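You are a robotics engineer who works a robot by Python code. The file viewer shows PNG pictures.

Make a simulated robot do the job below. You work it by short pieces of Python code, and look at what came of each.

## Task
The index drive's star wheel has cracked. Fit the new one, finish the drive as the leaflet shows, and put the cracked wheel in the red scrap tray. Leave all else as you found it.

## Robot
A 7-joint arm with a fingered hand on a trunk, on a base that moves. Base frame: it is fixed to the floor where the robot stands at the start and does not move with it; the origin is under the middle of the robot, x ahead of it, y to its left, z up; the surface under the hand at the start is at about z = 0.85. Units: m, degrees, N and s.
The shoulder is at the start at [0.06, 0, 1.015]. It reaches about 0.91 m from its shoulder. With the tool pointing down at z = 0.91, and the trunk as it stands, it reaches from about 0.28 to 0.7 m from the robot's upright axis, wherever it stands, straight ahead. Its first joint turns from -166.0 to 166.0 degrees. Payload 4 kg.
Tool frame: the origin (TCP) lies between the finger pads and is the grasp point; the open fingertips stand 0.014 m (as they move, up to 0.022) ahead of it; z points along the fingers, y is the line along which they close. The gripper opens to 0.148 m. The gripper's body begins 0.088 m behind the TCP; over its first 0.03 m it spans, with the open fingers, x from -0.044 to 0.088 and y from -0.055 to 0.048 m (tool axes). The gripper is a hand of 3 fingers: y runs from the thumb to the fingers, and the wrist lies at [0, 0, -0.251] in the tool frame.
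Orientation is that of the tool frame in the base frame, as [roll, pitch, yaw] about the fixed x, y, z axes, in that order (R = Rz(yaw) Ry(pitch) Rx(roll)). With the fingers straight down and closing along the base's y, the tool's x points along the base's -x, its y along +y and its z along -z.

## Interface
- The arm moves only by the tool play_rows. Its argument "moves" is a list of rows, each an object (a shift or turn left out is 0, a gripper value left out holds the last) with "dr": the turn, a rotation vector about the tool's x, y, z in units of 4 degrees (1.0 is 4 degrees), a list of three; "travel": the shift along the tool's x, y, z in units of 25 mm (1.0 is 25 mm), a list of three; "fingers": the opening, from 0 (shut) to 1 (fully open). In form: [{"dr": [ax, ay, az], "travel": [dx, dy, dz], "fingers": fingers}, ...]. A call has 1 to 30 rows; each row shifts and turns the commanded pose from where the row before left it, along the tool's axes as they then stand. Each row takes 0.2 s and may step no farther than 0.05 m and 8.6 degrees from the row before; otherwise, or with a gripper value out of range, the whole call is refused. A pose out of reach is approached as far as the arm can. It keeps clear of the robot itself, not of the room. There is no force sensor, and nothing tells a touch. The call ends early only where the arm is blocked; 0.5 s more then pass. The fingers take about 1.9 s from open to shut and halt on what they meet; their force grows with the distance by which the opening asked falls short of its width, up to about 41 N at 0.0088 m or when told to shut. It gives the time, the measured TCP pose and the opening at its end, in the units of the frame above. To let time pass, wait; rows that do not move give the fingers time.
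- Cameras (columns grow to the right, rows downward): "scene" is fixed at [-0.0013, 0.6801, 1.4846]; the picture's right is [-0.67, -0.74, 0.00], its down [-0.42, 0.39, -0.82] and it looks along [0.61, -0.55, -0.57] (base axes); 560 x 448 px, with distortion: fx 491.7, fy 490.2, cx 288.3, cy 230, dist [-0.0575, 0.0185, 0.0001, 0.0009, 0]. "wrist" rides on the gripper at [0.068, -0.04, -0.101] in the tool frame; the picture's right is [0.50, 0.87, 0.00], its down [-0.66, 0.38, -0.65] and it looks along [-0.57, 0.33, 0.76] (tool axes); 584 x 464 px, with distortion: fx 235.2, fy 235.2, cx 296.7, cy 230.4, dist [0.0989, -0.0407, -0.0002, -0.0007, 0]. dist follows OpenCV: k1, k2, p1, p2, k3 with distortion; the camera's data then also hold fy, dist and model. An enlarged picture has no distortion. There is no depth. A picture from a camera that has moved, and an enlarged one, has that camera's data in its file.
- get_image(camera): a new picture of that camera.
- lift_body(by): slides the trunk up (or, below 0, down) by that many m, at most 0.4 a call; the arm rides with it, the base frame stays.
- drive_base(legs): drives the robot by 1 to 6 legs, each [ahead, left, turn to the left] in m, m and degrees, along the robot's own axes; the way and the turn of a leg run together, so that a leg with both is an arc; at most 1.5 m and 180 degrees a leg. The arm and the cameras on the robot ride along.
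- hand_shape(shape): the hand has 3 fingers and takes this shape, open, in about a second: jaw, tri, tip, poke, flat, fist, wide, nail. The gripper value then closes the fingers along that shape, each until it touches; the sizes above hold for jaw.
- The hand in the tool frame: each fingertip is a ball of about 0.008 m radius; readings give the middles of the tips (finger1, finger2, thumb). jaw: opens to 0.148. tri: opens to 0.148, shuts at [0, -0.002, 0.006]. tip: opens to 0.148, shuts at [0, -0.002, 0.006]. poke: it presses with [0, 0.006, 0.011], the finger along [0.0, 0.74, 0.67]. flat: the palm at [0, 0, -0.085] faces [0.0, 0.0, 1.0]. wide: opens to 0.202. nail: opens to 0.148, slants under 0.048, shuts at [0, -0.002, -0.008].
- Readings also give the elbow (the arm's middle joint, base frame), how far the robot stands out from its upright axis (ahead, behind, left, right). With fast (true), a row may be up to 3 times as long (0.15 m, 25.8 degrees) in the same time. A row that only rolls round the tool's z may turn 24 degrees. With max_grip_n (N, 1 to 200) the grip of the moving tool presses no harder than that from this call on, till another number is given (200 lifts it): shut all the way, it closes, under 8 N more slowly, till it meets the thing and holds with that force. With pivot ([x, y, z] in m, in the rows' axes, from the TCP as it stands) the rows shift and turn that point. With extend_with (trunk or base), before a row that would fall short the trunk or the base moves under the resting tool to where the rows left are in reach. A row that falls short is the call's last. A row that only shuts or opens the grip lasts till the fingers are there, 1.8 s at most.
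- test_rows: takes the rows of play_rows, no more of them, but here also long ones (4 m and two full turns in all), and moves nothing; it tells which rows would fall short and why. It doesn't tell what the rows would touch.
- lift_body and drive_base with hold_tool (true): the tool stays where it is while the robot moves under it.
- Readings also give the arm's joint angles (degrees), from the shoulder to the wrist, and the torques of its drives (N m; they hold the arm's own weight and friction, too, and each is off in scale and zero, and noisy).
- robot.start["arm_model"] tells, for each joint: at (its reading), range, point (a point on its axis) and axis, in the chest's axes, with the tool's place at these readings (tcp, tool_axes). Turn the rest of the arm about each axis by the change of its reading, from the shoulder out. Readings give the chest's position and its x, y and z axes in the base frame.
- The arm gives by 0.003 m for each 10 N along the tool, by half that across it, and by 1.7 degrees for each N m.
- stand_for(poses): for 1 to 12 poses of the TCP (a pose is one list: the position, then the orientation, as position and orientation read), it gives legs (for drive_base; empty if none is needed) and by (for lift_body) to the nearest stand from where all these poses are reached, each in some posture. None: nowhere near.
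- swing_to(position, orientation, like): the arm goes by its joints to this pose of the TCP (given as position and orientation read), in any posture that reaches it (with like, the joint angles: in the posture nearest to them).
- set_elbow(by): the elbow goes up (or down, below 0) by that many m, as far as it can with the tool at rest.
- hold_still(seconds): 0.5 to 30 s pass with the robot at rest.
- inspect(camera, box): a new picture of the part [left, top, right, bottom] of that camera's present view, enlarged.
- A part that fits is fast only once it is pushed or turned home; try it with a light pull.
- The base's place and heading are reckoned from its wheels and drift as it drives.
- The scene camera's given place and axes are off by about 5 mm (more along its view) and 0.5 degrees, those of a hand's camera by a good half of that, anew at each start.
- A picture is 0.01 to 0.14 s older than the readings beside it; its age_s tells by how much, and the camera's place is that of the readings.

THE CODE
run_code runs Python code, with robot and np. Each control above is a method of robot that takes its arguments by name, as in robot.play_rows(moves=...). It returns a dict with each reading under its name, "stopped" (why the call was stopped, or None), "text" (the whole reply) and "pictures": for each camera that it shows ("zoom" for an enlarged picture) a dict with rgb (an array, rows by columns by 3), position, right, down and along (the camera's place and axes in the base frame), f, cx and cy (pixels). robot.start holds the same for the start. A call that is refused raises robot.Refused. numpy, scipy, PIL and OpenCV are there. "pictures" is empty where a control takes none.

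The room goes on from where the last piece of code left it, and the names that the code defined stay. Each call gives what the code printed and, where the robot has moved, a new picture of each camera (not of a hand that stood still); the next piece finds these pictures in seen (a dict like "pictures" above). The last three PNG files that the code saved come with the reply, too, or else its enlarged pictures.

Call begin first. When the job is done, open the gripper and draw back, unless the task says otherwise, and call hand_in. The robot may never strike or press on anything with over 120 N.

Request:
begin()

```text
The code runs in /workdir/runs/start0.
time: 0.0
position: [0.3778, -0.0146, 1.0624]
orientation: [-179.9, -0.1, -180.0]
grip_width: 0.1478
shape: jaw
fingertips: [[0.071, 0.041, 0.0071], [-0.0705, 0.0411, 0.006], [-0.0007, -0.082, 0.0061]]
joint angles: [9.4, -7.0, 6.2, 110.4, 0.8, 76.6, -93.5]
joint torques: [-0.01, -5.27, 0.18, -6.53, 0.08, -0.04, 0.0]
elbow: [0.0563, 0.0046, 1.3519]
trunk travel left (down, up): [-0.45, 0.14]
robot x, y, heading: [-0.0028, 0.0004, -0.2]
stands out: [0.461, 0.285, 0.316, 0.261]
chest position: [-0.0001, 0.0007, 1.0143]
chest axes: [[1.0, 0.0, 0.0], [0.0, 1.0, -0.0001], [0.0, 0.0001, 1.0]]
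at 0 s; pictures: scene, wrist
```

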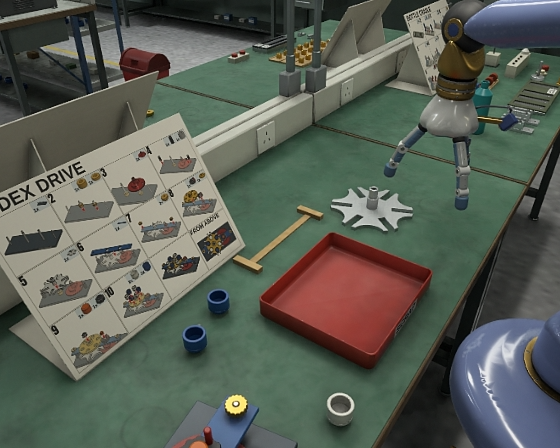

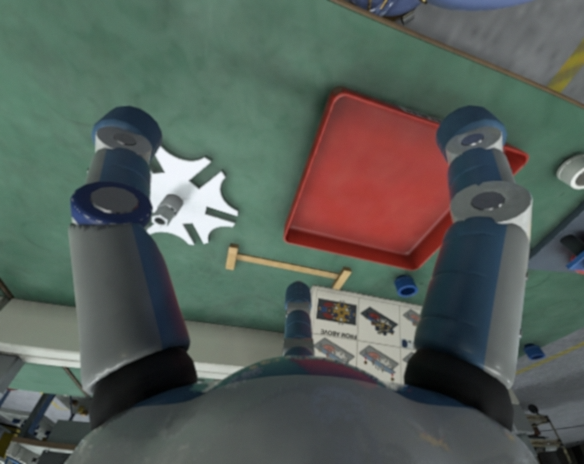

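```python
import numpy as np, json
from PIL import Image
print({k:(v if k not in('pictures','text') else '..') for k,v in robot.start.items()})
r=robot.inspect(camera='scene', box=[0,110,250,385])
print(r['pictures']['zoom']['rgb'].shape, r['text'])
Image.fromarray(r['pictures']['zoom']['rgb']).save('a.png')
r=robot.inspect(camera='scene', box=[140,280,380,448])
Image.fromarray(r['pictures']['zoom']['rgb']).save('b.png')
```

```text
{'stopped': None, 'text': '..', 'time': 0.0, 'position': [0.3778, -0.0146, 1.0624], 'orientation': [-179.9, -0.1, -180.0], 'grip_width': 0.1478, 'shape': 'jaw', 'fingertips': [[0.071, 0.041, 0.0071], [-0.0705, 0.0411, 0.006], [-0.0007, -0.082, 0.0061]], 'joint angles': [9.4, -7.0, 6.2, 110.4, 0.8, 76.6, -93.5], 'joint torques': [-0.01, -5.27, 0.18, -6.53, 0.08, -0.04, 0.0], 'elbow': [0.0563, 0.0046, 1.3519], 'trunk travel left (down, up)': [-0.45, 0.14], 'robot x, y, heading': [-0.0028, 0.0004, -0.2], 'stands out': [0.461, 0.285, 0.316, 0.261], 'chest position': [-0.0001, 0.0007, 1.0143], 'chest axes': [[1.0, 0.0, 0.0], [0.0, 1.0, -0.0001], [0.0, 0.0001, 1.0]], 'pictures': '..', 'arm_model': {'at': [9.42, -7.01, 6.15, 110.41, 0.77, 76.56, -93.48], 'range': [[-164.0, 164.0], [-84.0, 118.0], [-147.0, 147.0], [2.0, 147.0], [-164.0, 164.0], [-115.0, 115.0], [-172.0, 172.0]], 'point': [[0.06, -0.0001, -0.1617], [0.06, -0.0001, 0.0002], [0.0478, 0.0019, 0.1004], [0.0556, 0.0046, 0.3387], [0.1646, -0.0016, 0.3502], [0.3781, -0.0146, 0.2991], [0.3781, -0.0146, 0.2291]], 'axis': [[0.0, 0.0001, -1.0], [0.1637, 0.9865, 0.0001], [-0.1205, 0.0199, 0.9925], [0.0578, 0.9982, -0.013], [0.9708, -0.0592, -0.2324], [0.0609, 0.9981, 0.0001], [0.0, 0.0001, -1.0]], 'slides': [False, False, False, False, False, False, False], 'tcp': [0.3781, -0.0146, 0.0484], 'tool_axes':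 [[-1.0, 0.0002, 0.0], [0.0002, 1.0, 0.0001], [0.0, 0.0001, -1.0]]}}
(445, 560, 3) 1.58 times; it has an f, cx and cy of its own
at 0 s; pictures: a.png, b.png
```

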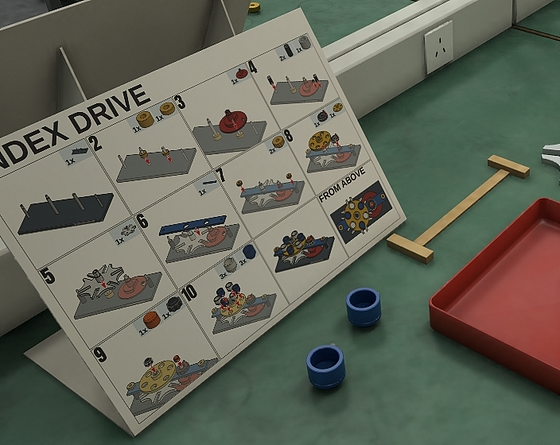

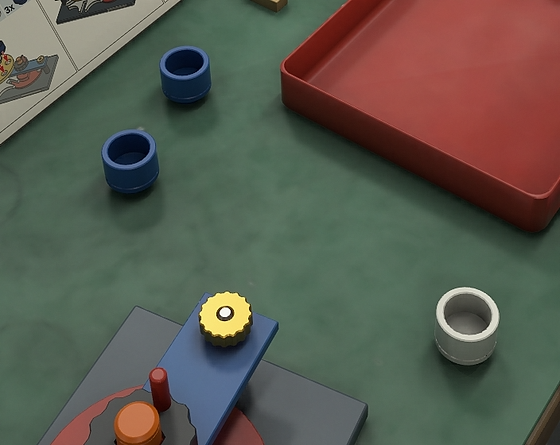

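```python
def zoom(cam, box, name=None):
    r=robot.inspect(camera=cam, box=list(box))
    p=r['pictures']['zoom']
    if name: Image.fromarray(p['rgb']).save(name)
    return p
def up(p,name,s=2):
    im=Image.fromarray(p['rgb']); im.resize((int(im.width*s),int(im.height*s)),Image.LANCZOS).save(name)
up(zoom('scene',[0,170,120,266]),'a.png')
up(zoom('scene',[100,130,220,226]),'b.png')
up(zoom('scene',[25,225,145,321]),'c.png')
```

```text
at 0 s; pictures: a.png, b.png, c.png
```

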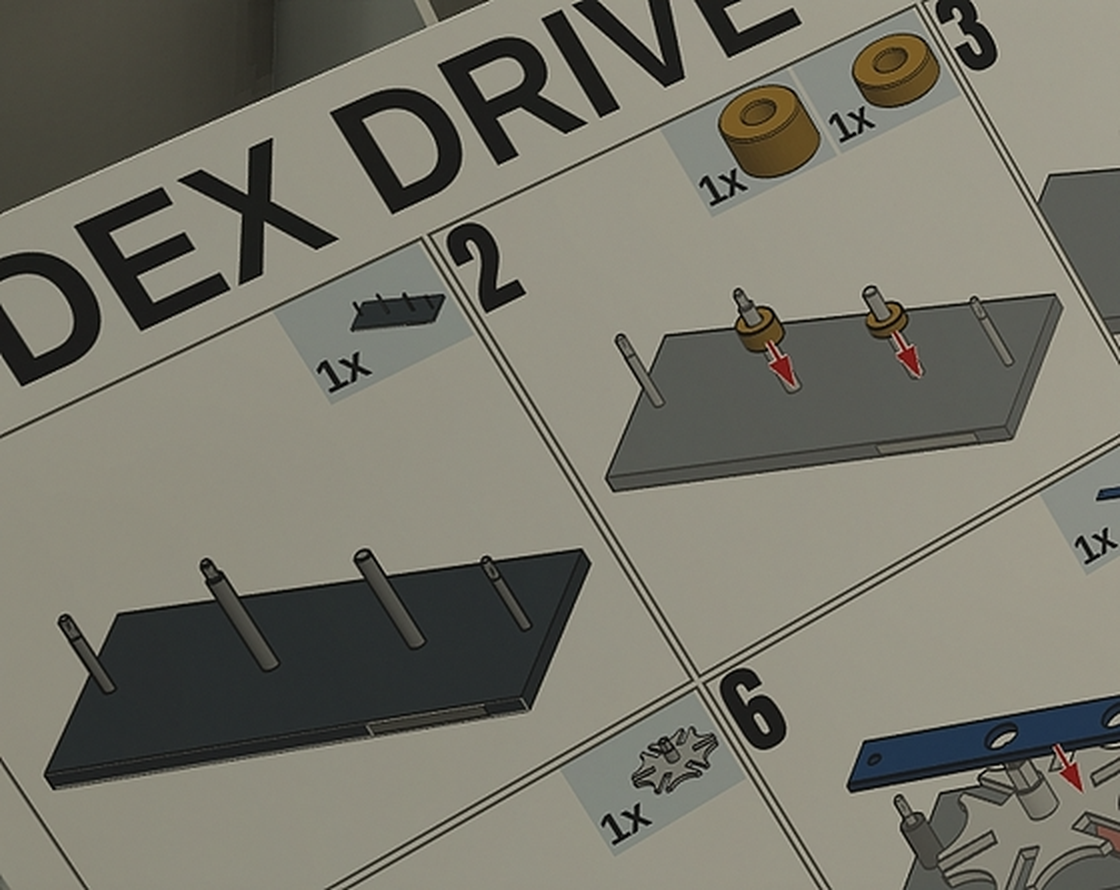

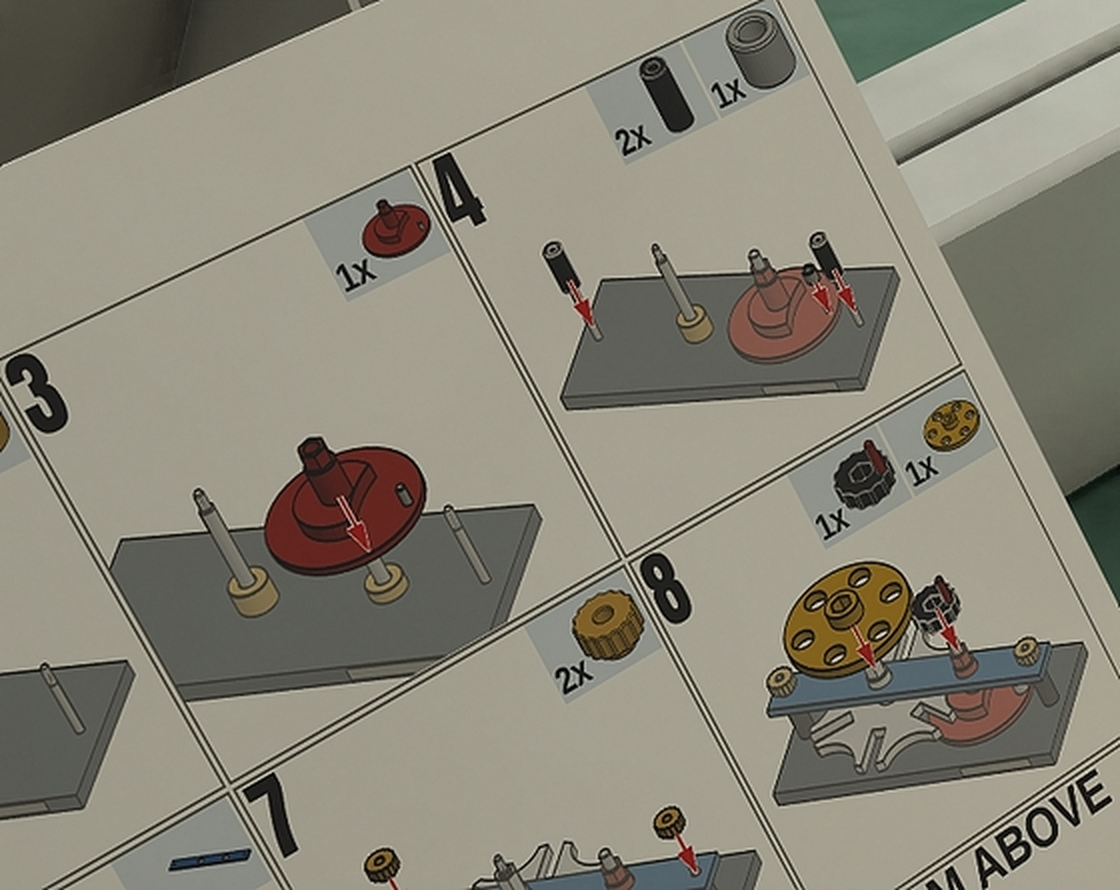

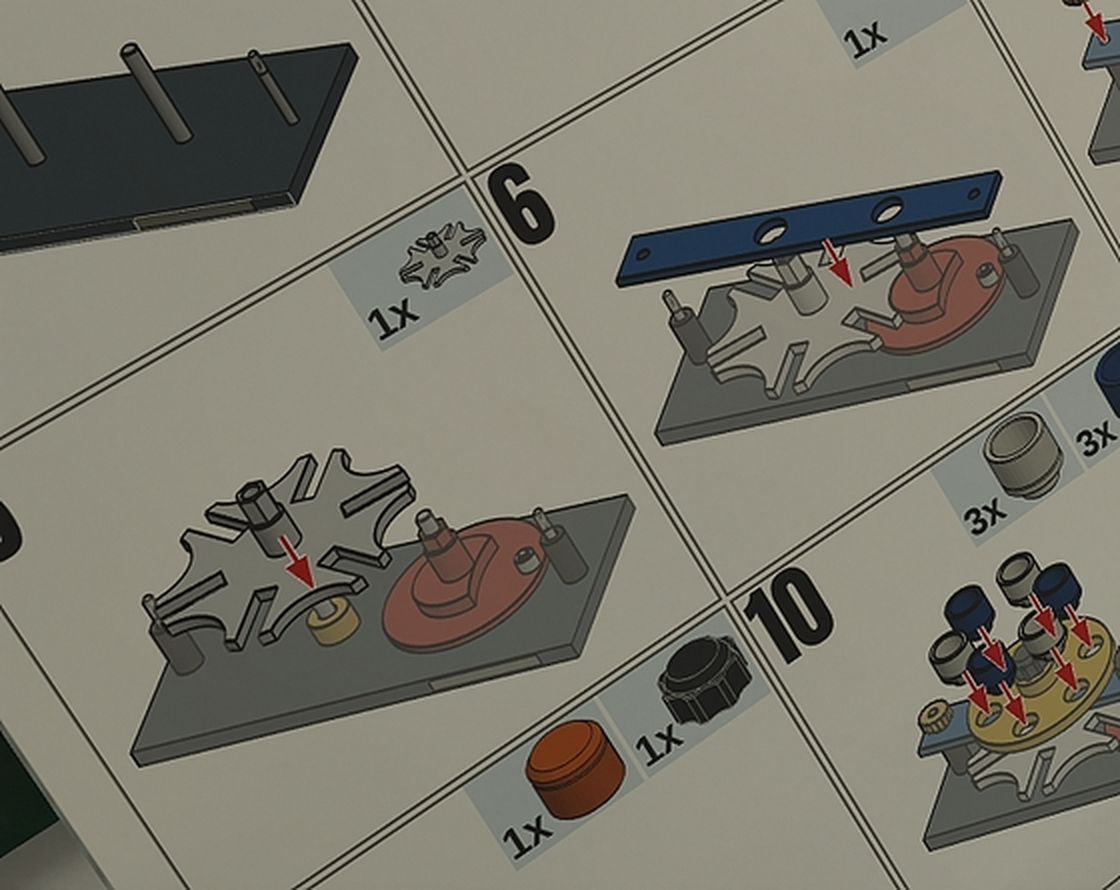

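```python
up(zoom('scene',[60,295,160,375]),'a.png')
up(zoom('scene',[115,250,205,322]),'b.png')
up(zoom('scene',[160,205,250,277]),'c.png')
```

```text
at 0 s; pictures: a.png, b.png, c.png
```

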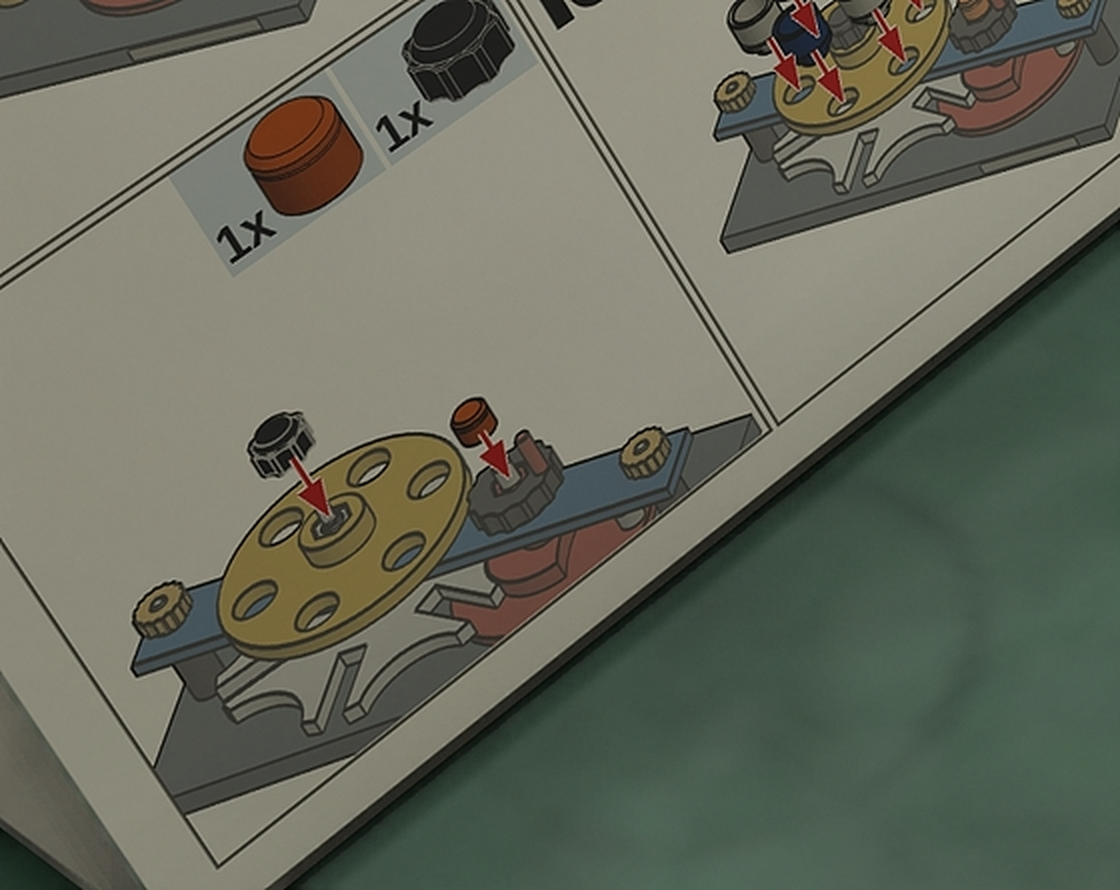

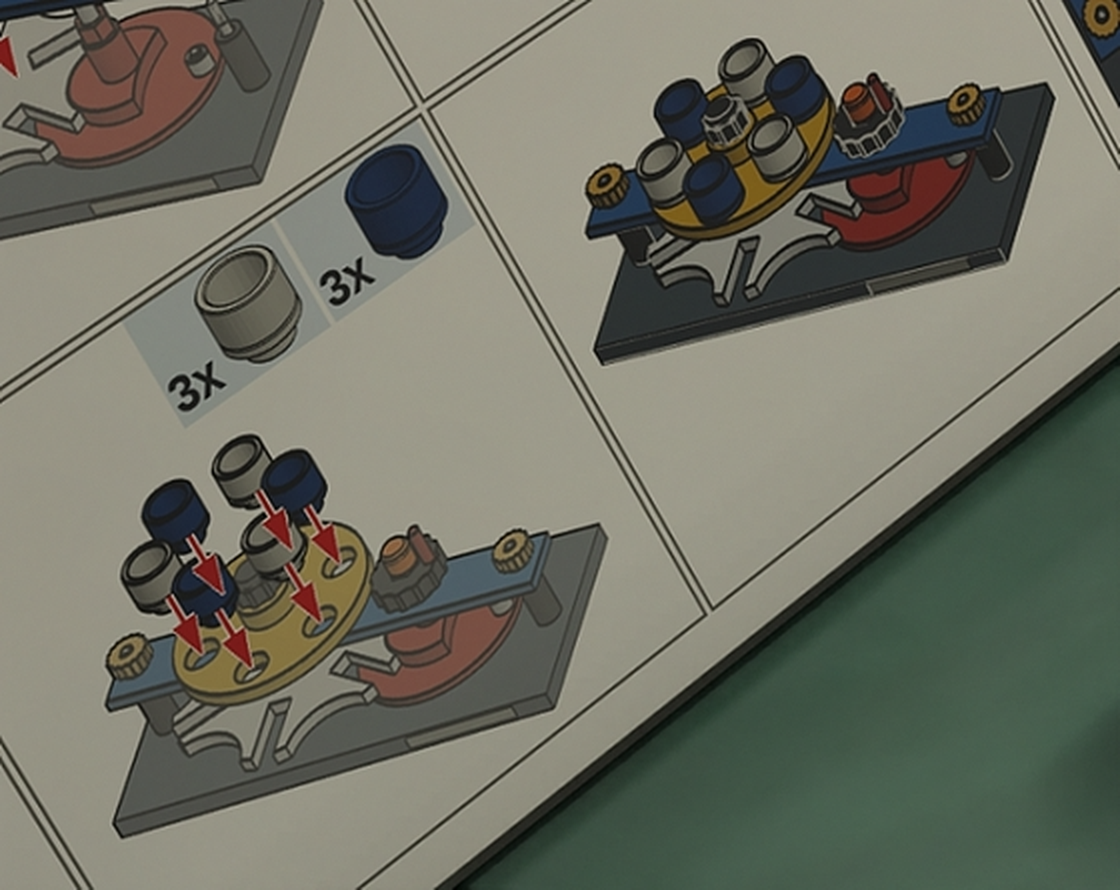

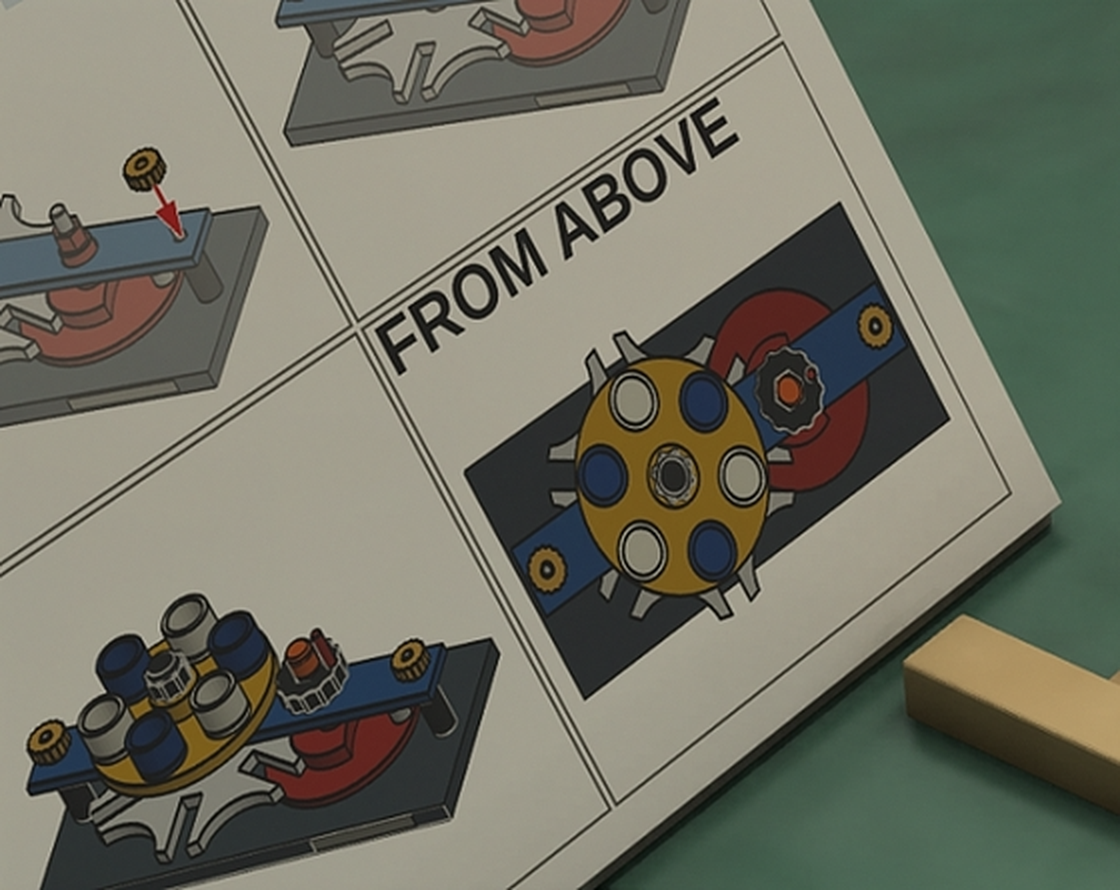

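```python
up(zoom('scene',[125,180,225,260]),'a.png')
up(zoom('scene',[325,165,425,245]),'b.png')
up(zoom('scene',[225,190,335,280]),'c.png')
```

```text
at 0 s; pictures: a.png, b.png, c.png
```

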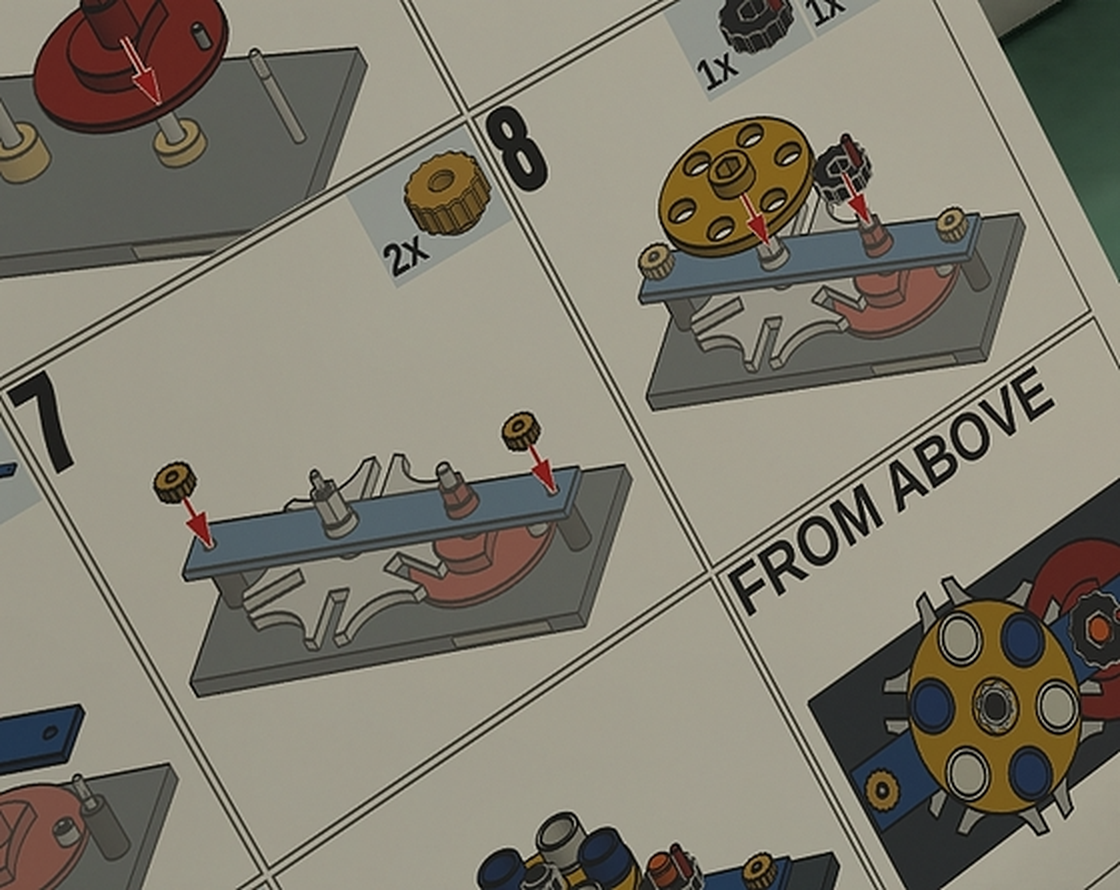

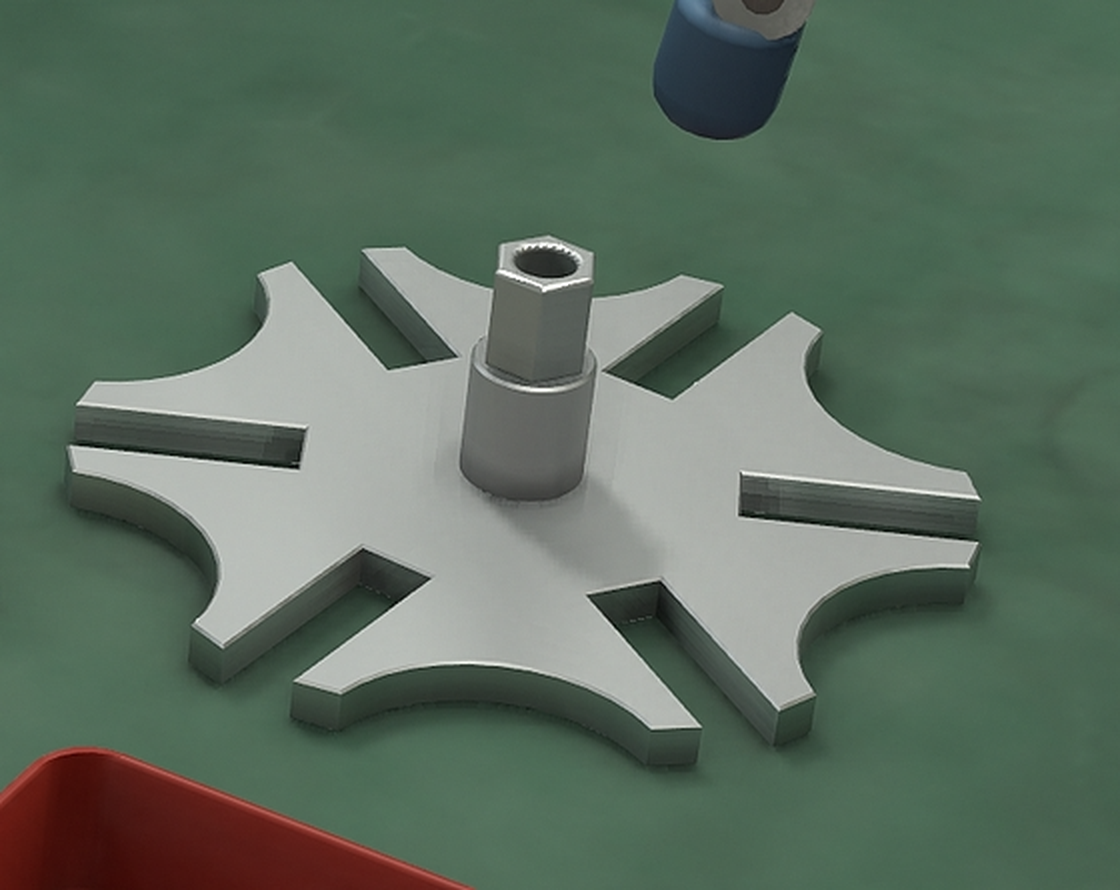

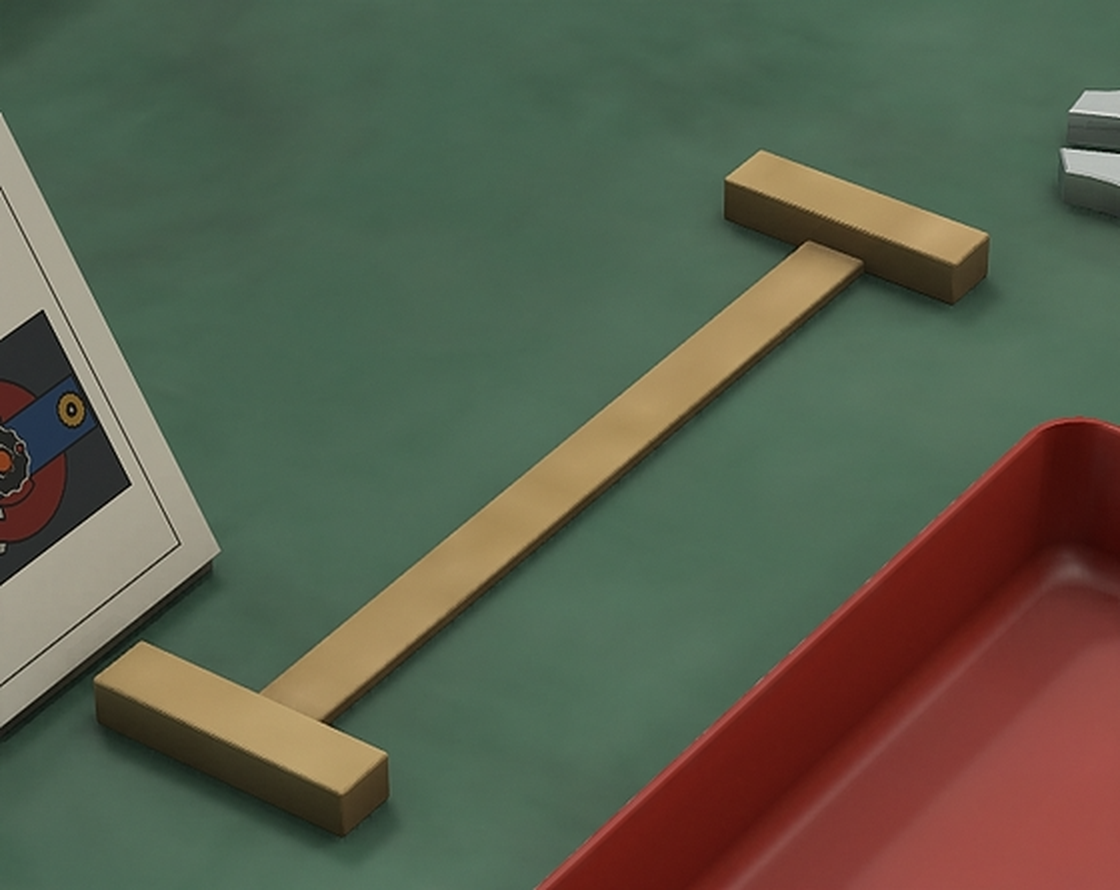

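```python
import cv2
from scipy.spatial.transform import Rotation as Rot
def camK(p):
    return np.array([[p['f'],0,p['cx']],[0,p.get('fy',p['f']),p['cy']],[0,0,1.0]])
def camR(p): return np.array([p['right'],p['down'],p['along']],float).T
def ray(p,u,v):
    d=np.array(p.get('dist',[0,0,0,0,0]) or [0,0,0,0,0],float)
    n=cv2.undistortPoints(np.array([[[u,v]]],float),camK(p),d).ravel()
    r=camR(p)@np.array([n[0],n[1],1.0]); return np.array(p['position'],float), r/np.linalg.norm(r)
def onz(p,u,v,z):
    o,r=ray(p,u,v); return o+r*(z-o[2])/r[2]
def proj(p,P):
    P=np.atleast_2d(np.array(P,float)); Pc=(P-np.array(p['position']))@camR(p)
    d=np.array(p.get('dist',[0,0,0,0,0]) or [0,0,0,0,0],float)
    uv,_=cv2.projectPoints(Pc.reshape(-1,1,3),np.zeros(3),np.zeros(3),camK(p),d)
    return uv.reshape(-1,2)
def tri(obs):
    A=np.zeros((3,3));b=np.zeros(3)
    rs=[ray(*o) for o in obs]
    for o,r in rs:
        M=np.eye(3)-np.outer(r,r);A+=M;b+=M@o
    P=np.linalg.solve(A,b)
    return P,[round(float(np.linalg.norm(np.cross(P-o,r))),4) for o,r in rs]
np.set_printoptions(precision=4,suppress=True,linewidth=150)
S=robot.start['pictures']['scene'];W=robot.start['pictures']['wrist']
print({k:v for k,v in S.items() if k!='rgb'});print({k:v for k,v in W.items() if k!='rgb'})
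for n,(u,v,z) in dict(wheel=(372,210,.855),tray1=(333,234,.88),tray2=(432,270,.88),tray3=(374,356,.88),tray4=(260,298,.88),cupb1=(218,297,.87),cupb2=(194,333,.87),cupw=(340,404,.87),nut=(236,404,.91),knob=(199,444,.93),rest1=(310,212,.86),rest2=(247,264,.86),leaf1=(245,248,.85),leaf2=(79,380,.85),edge1=(380,446,.85),edge2=(530,180,.85),plate1=(198,401,.862),plate2=(297,440,.862)).items():
    print(n,onz(S,u,v,z))
print(tri([(S,373.7,188.5),(W,160,220)]))
```

```text
{'position': array([-0.0013,  0.6801,  1.4846]), 'right': array([-0.673 , -0.7397,  0.    ]), 'down': array([-0.4241,  0.3859, -0.8193]), 'along': array([ 0.606 , -0.5514, -0.5734]), 'f': 491.7, 'cx': 288.3, 'cy': 230.0, 'fy': 490.2, 'dist': array([-0.0575,  0.0185,  0.0001,  0.0009,  0.    ]), 'model': 'radial', 'age_s': 0.052}
{'position': array([ 0.3082, -0.0532,  1.1631]), 'right': array([-0.5005,  0.8657,  0.0015]), 'down': array([0.6559, 0.378 , 0.6534]), 'along': array([ 0.5651,  0.328 , -0.757 ]), 'f': 235.2, 'cx': 296.7, 'cy': 230.4, 'fy': 235.2, 'dist': array([ 0.0989, -0.0407, -0.0002, -0.0007,  0.    ]), 'model': 'radial', 'age_s': 0.041}
Traceback (most recent call last):
  File "code5", line 29, in <module>
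    print(n,onz(S,u,v,z))
            ~~~^^^^^^^^^
  File "code5", line 12, in onz
    o,r=ray(p,u,v); return o+r*(z-o[2])/r[2]
        ~~~^^^^^^^
  File "code5", line 8, in ray
    d=np.array(p.get('dist',[0,0,0,0,0]) or [0,0,0,0,0],float)
               ^^^^^^^^^^^^^^^^^^^^^^^^^^^^^^^^^^^^^^^^
ValueError: The truth value of an array with more than one element is ambiguous. Use a.any() or a.all()
at 0 s; pictures: none, as the robot has not moved
```

```python
def camD(p):
    d=p.get('dist',None)
    return np.zeros(5) if d is None else np.array(d,float)
def ray(p,u,v):
    n=cv2.undistortPointsIter(np.array([[[u,v]]],float),camK(p),camD(p),None,None,(3,50,1e-9)).ravel() if hasattr(cv2,'undistortPointsIter') else cv2.undistortPoints(np.array([[[u,v]]],float),camK(p),camD(p)).ravel()
    r=camR(p)@np.array([n[0],n[1],1.0]); return np.array(p['position'],float), r/np.linalg.norm(r)
def proj(p,P):
    P=np.atleast_2d(np.array(P,float)); Pc=(P-np.array(p['position']))@camR(p)
    uv,_=cv2.projectPoints(Pc.reshape(-1,1,3),np.zeros(3),np.zeros(3),camK(p),camD(p))
    return uv.reshape(-1,2)
for n,(u,v,z) in dict(wheel=(372,210,.855),tray1=(333,234,.88),tray2=(432,270,.88),tray3=(374,356,.88),tray4=(260,298,.88),cupb1=(218,297,.87),cupb2=(194,333,.87),cupw=(340,404,.87),nut=(236,404,.91),knob=(199,444,.93),rest1=(310,212,.86),rest2=(247,264,.86),leaf1=(245,248,.85),leaf2=(79,380,.85),edge1=(380,446,.85),edge2=(530,180,.85),plate1=(198,401,.862),plate2=(297,440,.862)).items():
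    print(n,onz(S,u,v,z))
print(tri([(S,373.7,188.5),(W,160,220)]))
```

```text
wheel [ 0.5918 -0.1283  0.855 ]
tray1 [0.5629 0.0386 0.88  ]
tray2 [ 0.3514 -0.0154  0.88  ]
tray3 [0.2903 0.2325 0.88  ]
tray4 [0.5142 0.2797 0.88  ]
cupb1 [0.5763 0.3283 0.87  ]
cupb2 [0.5308 0.4106 0.87  ]
cupw [0.2705 0.3313 0.87  ]
nut [0.3479 0.4586 0.91  ]
knob [0.3203 0.5351 0.93  ]
rest1 [ 0.6791 -0.0076  0.86  ]
rest2 [0.6261 0.2218 0.86  ]
leaf1 [0.6819 0.1837 0.85  ]
leaf2 [0.5853 0.5947 0.85  ]
edge1 [0.1947 0.3294 0.85  ]
edge2 [ 0.4076 -0.5657  0.85  ]
plate1 [0.4188 0.479  0.862 ]
plate2 [0.2742 0.4134 0.862 ]
(array([ 0.5741, -0.1094,  0.9202]), [0.0087, 0.0087])
at 0 s; pictures: none, as the robot has not moved
```

```python
R0=np.diag([-1.,1,-1])
def Rz(a): return Rot.from_euler('z',a,degrees=True).as_matrix()
def Rdown(psi): return Rz(psi)@R0
class St: pass
st=St(); st.r=robot.start
def meas(r=None):
    r=r or st.r
    return np.array(r['position'],float), Rot.from_euler('xyz',r['orientation'],degrees=True).as_matrix()
st.p,st.R=meas()
def sync(): st.p,st.R=meas()
def psi_of(R):
    return np.degrees(np.arctan2(-R[0,1],R[1,1]))
def show(r=None):
    r=r or st.r
    p,R=meas(r)
    print('t',r['time'],'p',p,'psi %.1f'%psi_of(R),'z',R[:,2],'err mm',np.round((p-st.p)*1000,1),'w',r['grip_width'],'stop',r['stopped'])
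def mkrows(p0,R0_,p1,R1,step=0.03,ang=6.0,n=None):
    rv=Rot.from_matrix(R0_.T@R1).as_rotvec()
    if n is None: n=max(1,int(np.ceil(np.linalg.norm(p1-p0)/step-1e-9)),int(np.ceil(np.degrees(np.linalg.norm(rv))/ang-1e-9)))
    rows=[]
    for i in range(n):
        Ri=R0_@Rot.from_rotvec(rv*i/n).as_matrix()
        rows.append({'dr':list(map(float,np.degrees(rv/n)/4)),'travel':list(map(float,Ri.T@(p1-p0)/n/0.025))})
    return rows
def play(rows,**kw):
    for i in range(0,len(rows),30):
        r=robot.play_rows(moves=rows[i:i+30],**kw); st.r=r
        if r['stopped']:
            print('STOPPED',r['stopped']); return r
    return r
def go(p=None,R=None,step=0.03,ang=6.0,fingers=None,v=True,**kw):
    p=st.p.copy() if p is None else np.array(p,float)
    R=st.R if R is None else (Rdown(R) if np.isscalar(R) else R)
    rows=mkrows(st.p,st.R,p,R,step,ang)
    if fingers is not None:
        for q in rows: q['fingers']=float(fingers)
    r=play(rows,**kw); st.p,st.R=p,R
    if v: show()
    if r['stopped']: sync()
    return r
r=go([0.378,-0.0146,1.16],0)
print(r['text'])
print(r['pictures'].keys())
r=go([0.30,0.36,1.16],55)
print(r['text'])
```

```text
t 1.3 p [ 0.3807 -0.0128  1.1595] psi 0.0 z [ 0.     -0.0017 -1.    ] err mm [ 2.7  1.8 -0.5] w 0.1478 stop None
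time: 1.3
position: [0.3807, -0.0128, 1.1595]
orientation: [-179.9, 0.0, -180.0]
grip_width: 0.1478
shape: jaw
fingertips: [[0.071, 0.041, 0.0071], [-0.0705, 0.0411, 0.006], [-0.0007, -0.082, 0.0061]]
joint angles: [9.0, -6.4, 5.8, 92.8, 0.6, 93.4, -93.1]
joint torques: [0.12, -5.31, 0.02, -6.63, 0.15, 0.02, -0.04]
elbow: [0.0589, 0.0028, 1.3556]
joints allow a turn about the tool's z of: [270.0, -80.0]
trunk travel left (down, up): [-0.45, 0.14]
robot x, y, heading: [-0.0028, 0.0004, -0.2]
stands out: [0.463, 0.285, 0.316, 0.261]
chest position: [-0.0001, 0.0007, 1.0143]
chest axes: [[1.0, 0.0, 0.0], [0.0, 1.0, 0.0], [0.0, 0.0, 1.0]]
dict_keys([])
t 4.5 p [0.2968 0.3608 1.1596] psi 55.1 z [ 0.0039 -0.0006 -1.    ] err mm [-3.2  0.8 -0.4] w 0.1478 stop None
time: 4.5
position: [0.2968, 0.3608, 1.1596]
orientation: [-179.8, 0.1, -124.9]
grip_width: 0.1478
shape: jaw
fingertips: [[0.071, 0.041, 0.0071], [-0.0705, 0.0411, 0.006], [-0.0007, -0.082, 0.0061]]
joint angles: [-28.4, 16.3, 39.1, 69.0, -10.5, 98.0, -80.2]
joint torques: [0.29, -9.87, 1.29, -5.99, 0.13, -0.1, -0.05]
elbow: [0.1555, 0.0799, 1.3307]
joints allow a turn about the tool's z of: [260.0, -120.0]
trunk travel left (down, up): [-0.45, 0.14]
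robot x, y, heading: [-0.0028, 0.0004, -0.2]
stands out: [0.376, 0.285, 0.452, 0.261]
chest position: [-0.0001, 0.0006, 1.0143]
chest axes: [[1.0, 0.0, 0.0], [0.0, 1.0, -0.0001], [0.0, 0.0001, 1.0]]
at 4 s; pictures: scene, wrist
```

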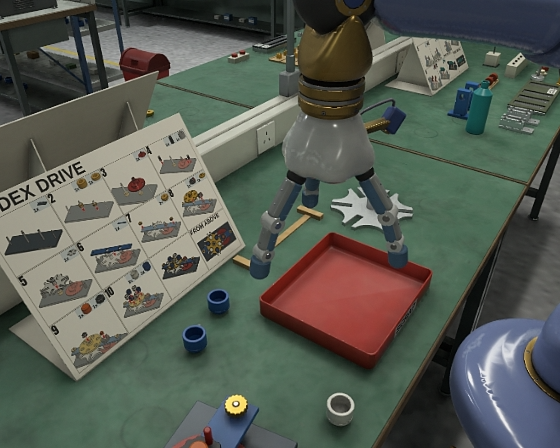

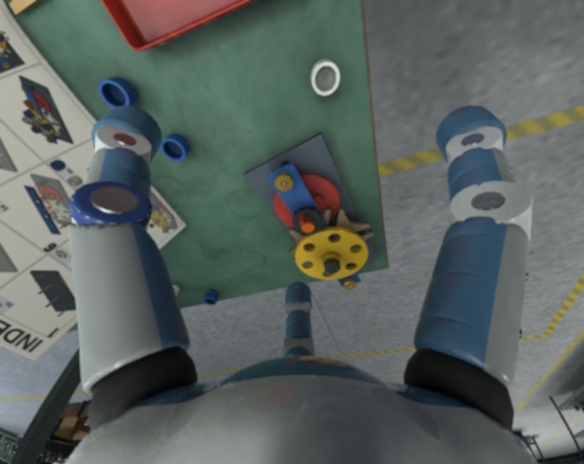

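```python
def up(p,name,s=2,rot=False):
    im=Image.fromarray(p['rgb']); im=im.resize((int(im.width*s),int(im.height*s)),Image.LANCZOS)
    if rot: im=im.rotate(180)
    im.save(name)
W1=seen['wrist']
z1=zoom('wrist',[230,125,400,300]);up(z1,'a.png',2,True)
z2=zoom('wrist',[130,190,400,400]);up(z2,'b.png',2,True)
print({k:v for k,v in z1.items() if k!='rgb'},z1['rgb'].shape)
for n,(u,v,z) in dict(dial=(332,254,.92),nut1=(284,183,.91),nut2=(351,284,.91),cupb3=(211,297,.87),cupw=(176,290,.87),corner=(388,267,.85),cupw1=(325,76,.87),cupb2=(174,146,.87)).items(): print(n,onz(W1,u,v,z))
```

```text
{'position': array([0.2886, 0.2828, 1.2602]), 'right': array([-0.9963,  0.0865, -0.0034]), 'down': array([0.0633, 0.7544, 0.6534]), 'along': array([ 0.059 ,  0.6507, -0.757 ]), 'f': 630.0, 'cx': 244.4, 'cy': 277.1, 'age_s': 0.024} (462, 584, 3)
dial [0.2474 0.6461 0.92  ]
nut1 [0.328  0.4779 0.91  ]
nut2 [0.1998 0.7653 0.91  ]
cupb3 [0.5827 0.8465 0.87  ]
cupw [0.6643 0.8041 0.87  ]
corner [0.0939 0.7811 0.85  ]
cupw1 [0.2562 0.3434 0.87  ]
cupb2 [0.5032 0.4198 0.87  ]
at 4 s; pictures: a.png, b.png
```

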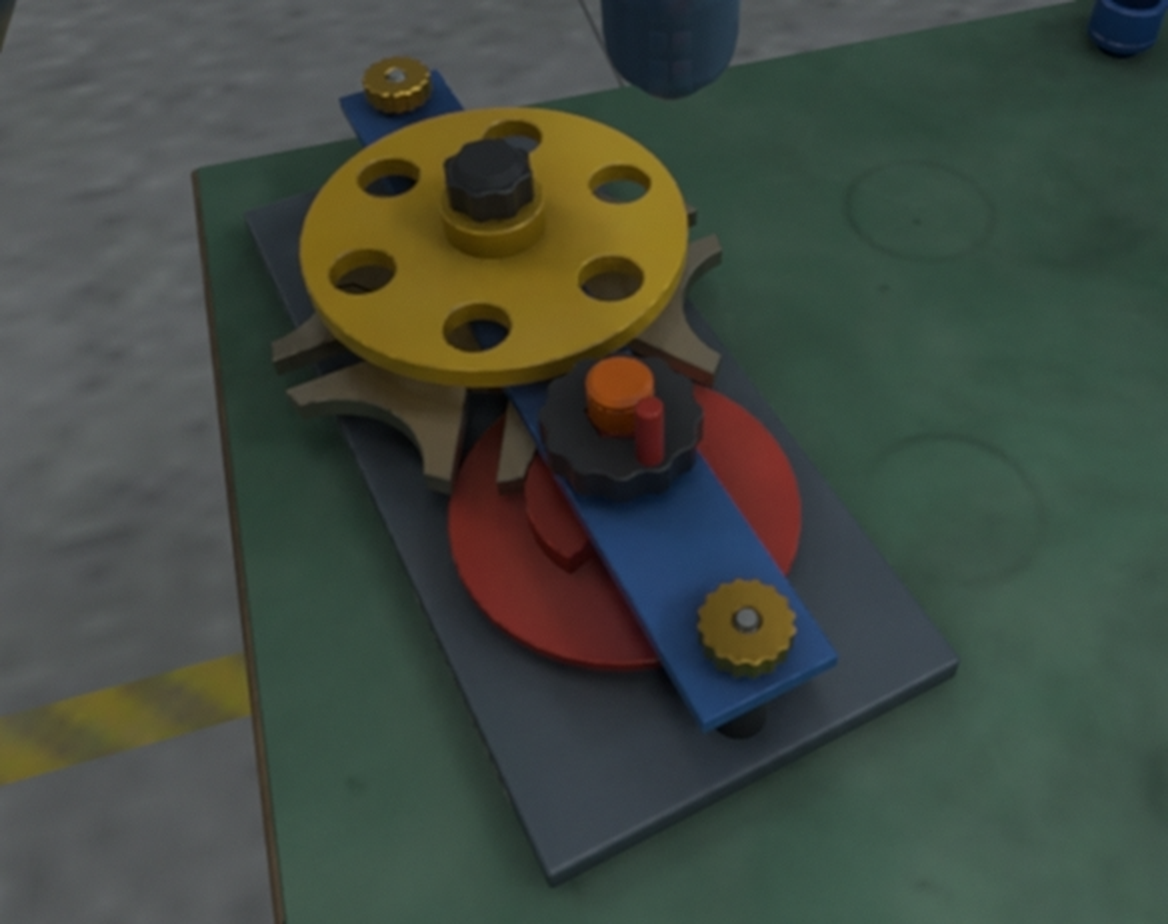

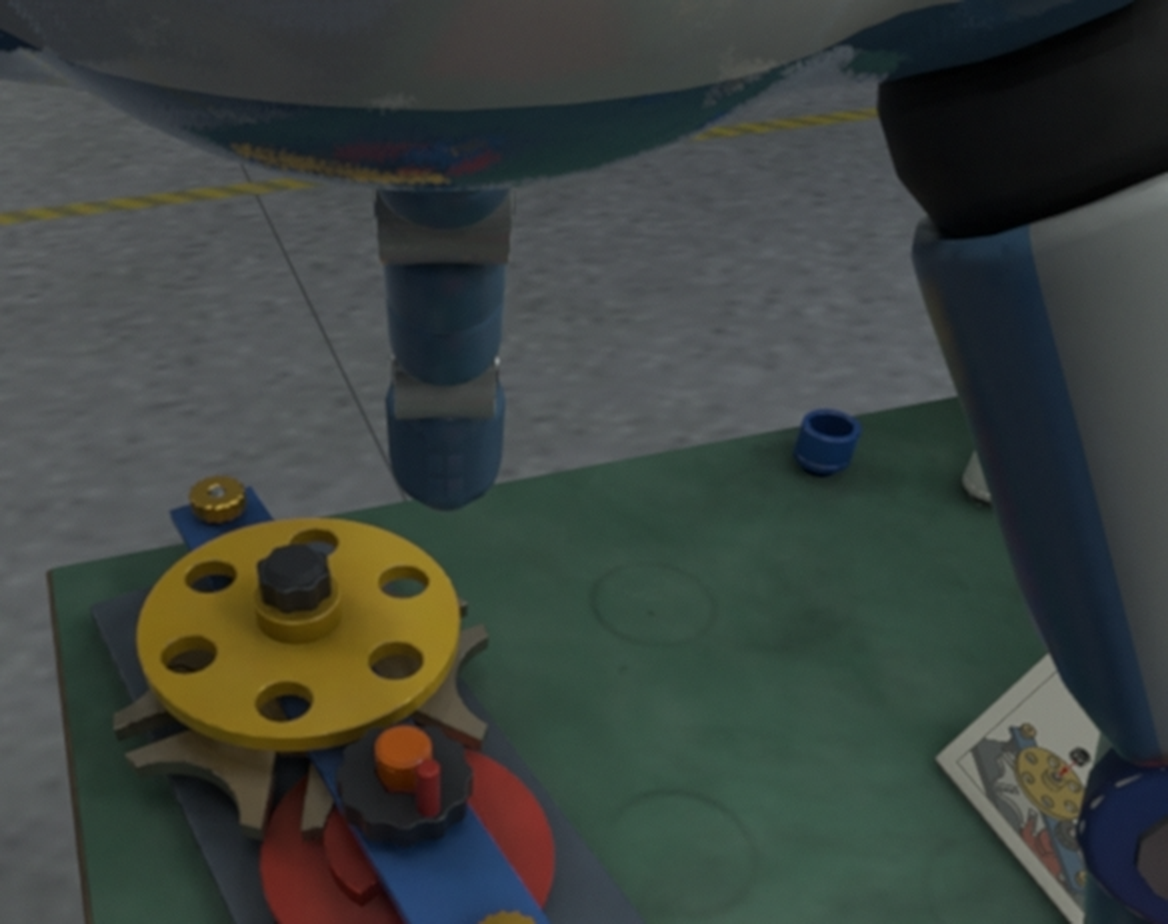

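```python
import time
r=go([0.25,0.36,1.2],140)
p=robot.get_image(camera='wrist')['pictures']['wrist'];up(p,'a.png',2,True)
up(zoom('scene',[360,150,560,448]),'b.png',2)
```

```text
t 7.9 p [0.2502 0.3606 1.2018] psi 140.1 z [ 0.0049  0.0004 -1.    ] err mm [0.2 0.6 1.8] w 0.1478 stop None
at 8 s; pictures: scene, wrist, a.png, b.png
```

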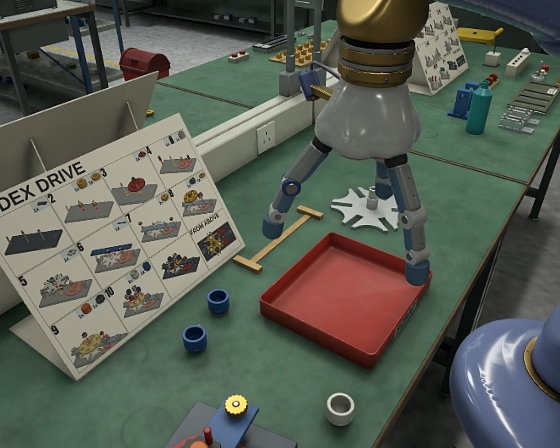

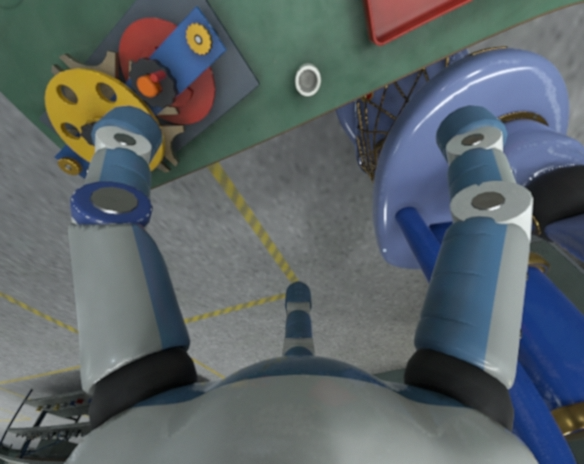

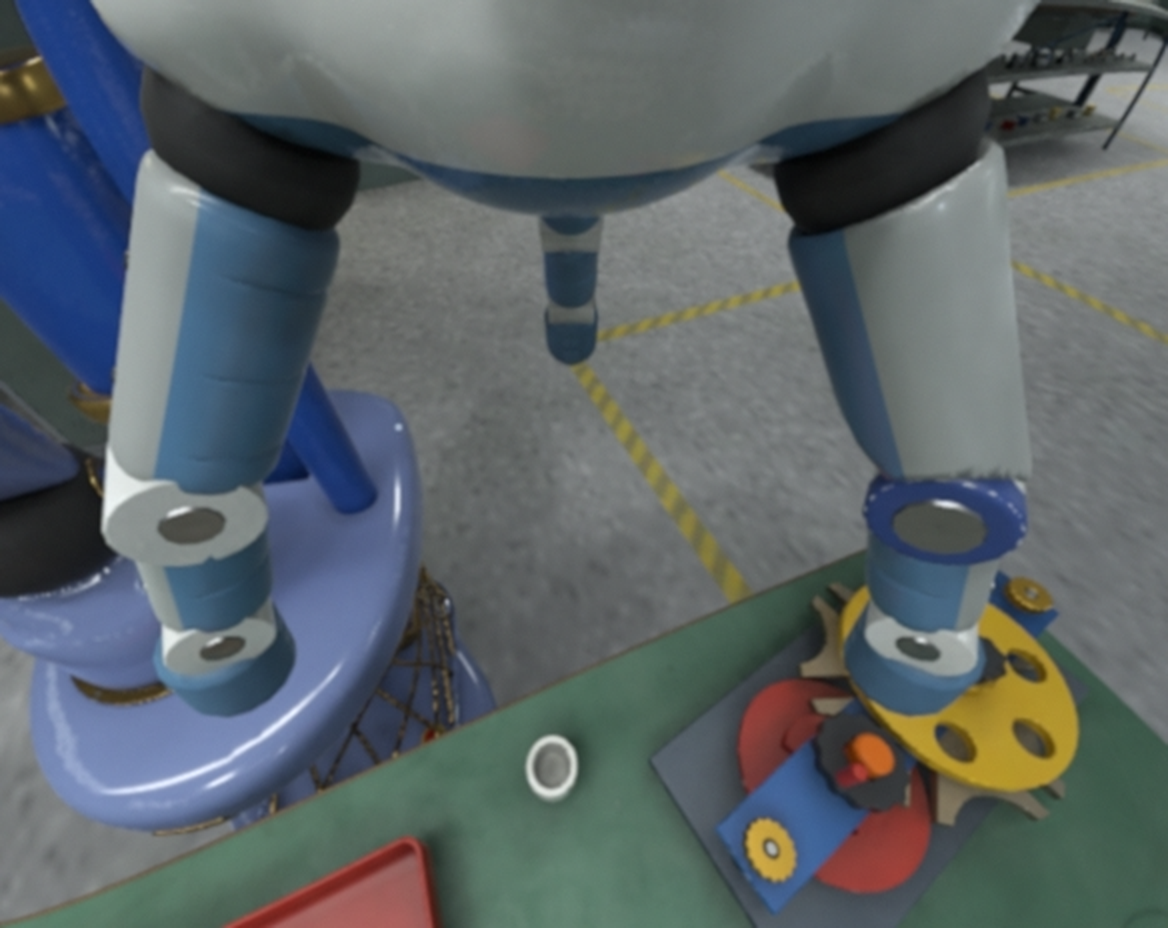

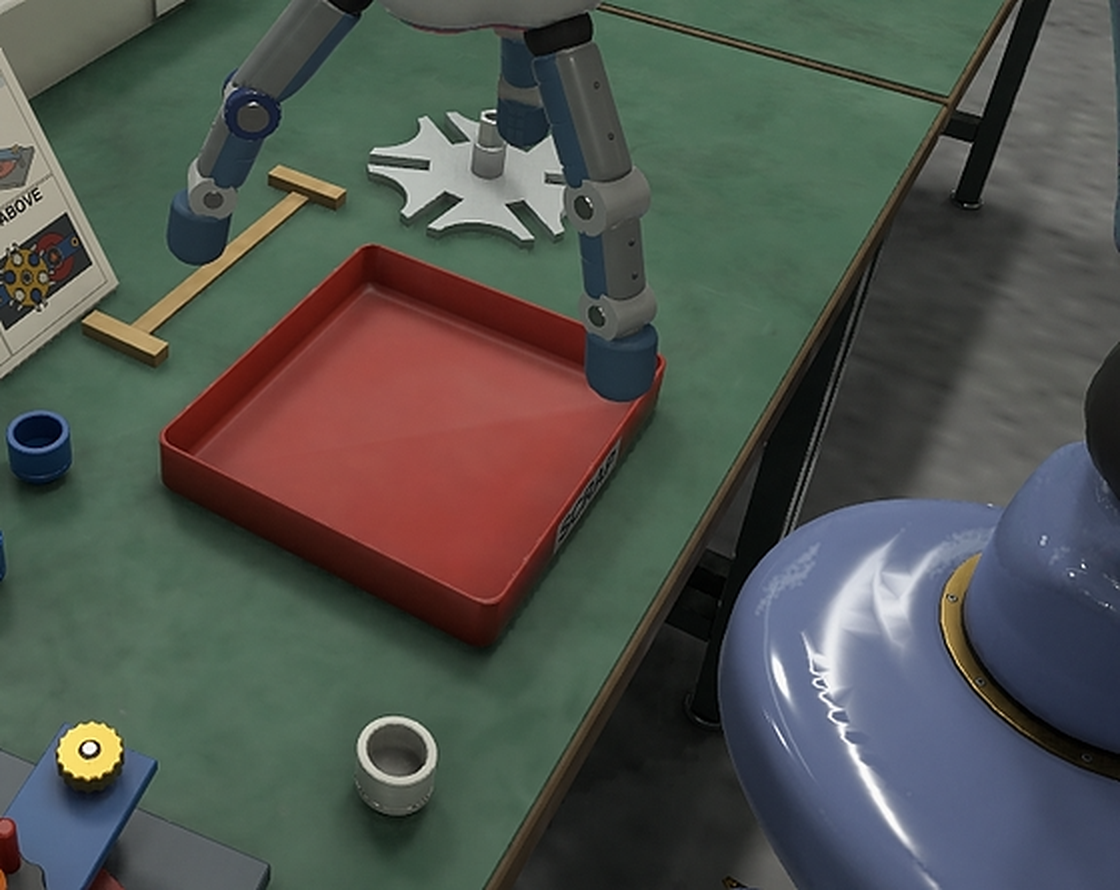

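```python
r=go([0.34,0.1,1.2],20)
r=robot.drive_base(legs=[[-0.04,0,0],[-0.097,0.41,0]]);st.r=r;sync();print(r['text'])
```

```text
t 12.4 p [0.3405 0.0991 1.2016] psi 19.8 z [ 0.0033  0.0012 -1.    ] err mm [ 0.5 -0.9  1.6] w 0.1478 stop None
time: 16.6
position: [0.2003, 0.5097, 1.2027]
orientation: [-179.9, 0.2, -159.5]
grip_width: 0.1478
shape: jaw
fingertips: [[0.071, 0.041, 0.0071], [-0.0705, 0.0411, 0.006], [-0.0007, -0.082, 0.0061]]
joint angles: [14.8, -9.8, 27.9, 87.1, 4.6, 101.3, -96.3]
joint torques: [-0.04, -3.45, -0.32, -6.2, 0.01, -0.02, 0.0]
elbow: [-0.1035, 0.4312, 1.3535]
trunk travel left (down, up): [-0.45, 0.14]
robot x, y, heading: [-0.141, 0.4062, 0.4]
stands out: [0.405, 0.326, 0.317, 0.289]
chest position: [-0.1398, 0.4073, 1.0156]
chest axes: [[1.0, 0.0078, 0.0001], [-0.0078, 1.0, -0.0003], [-0.0001, 0.0003, 1.0]]
at 17 s; pictures: scene, wrist
```

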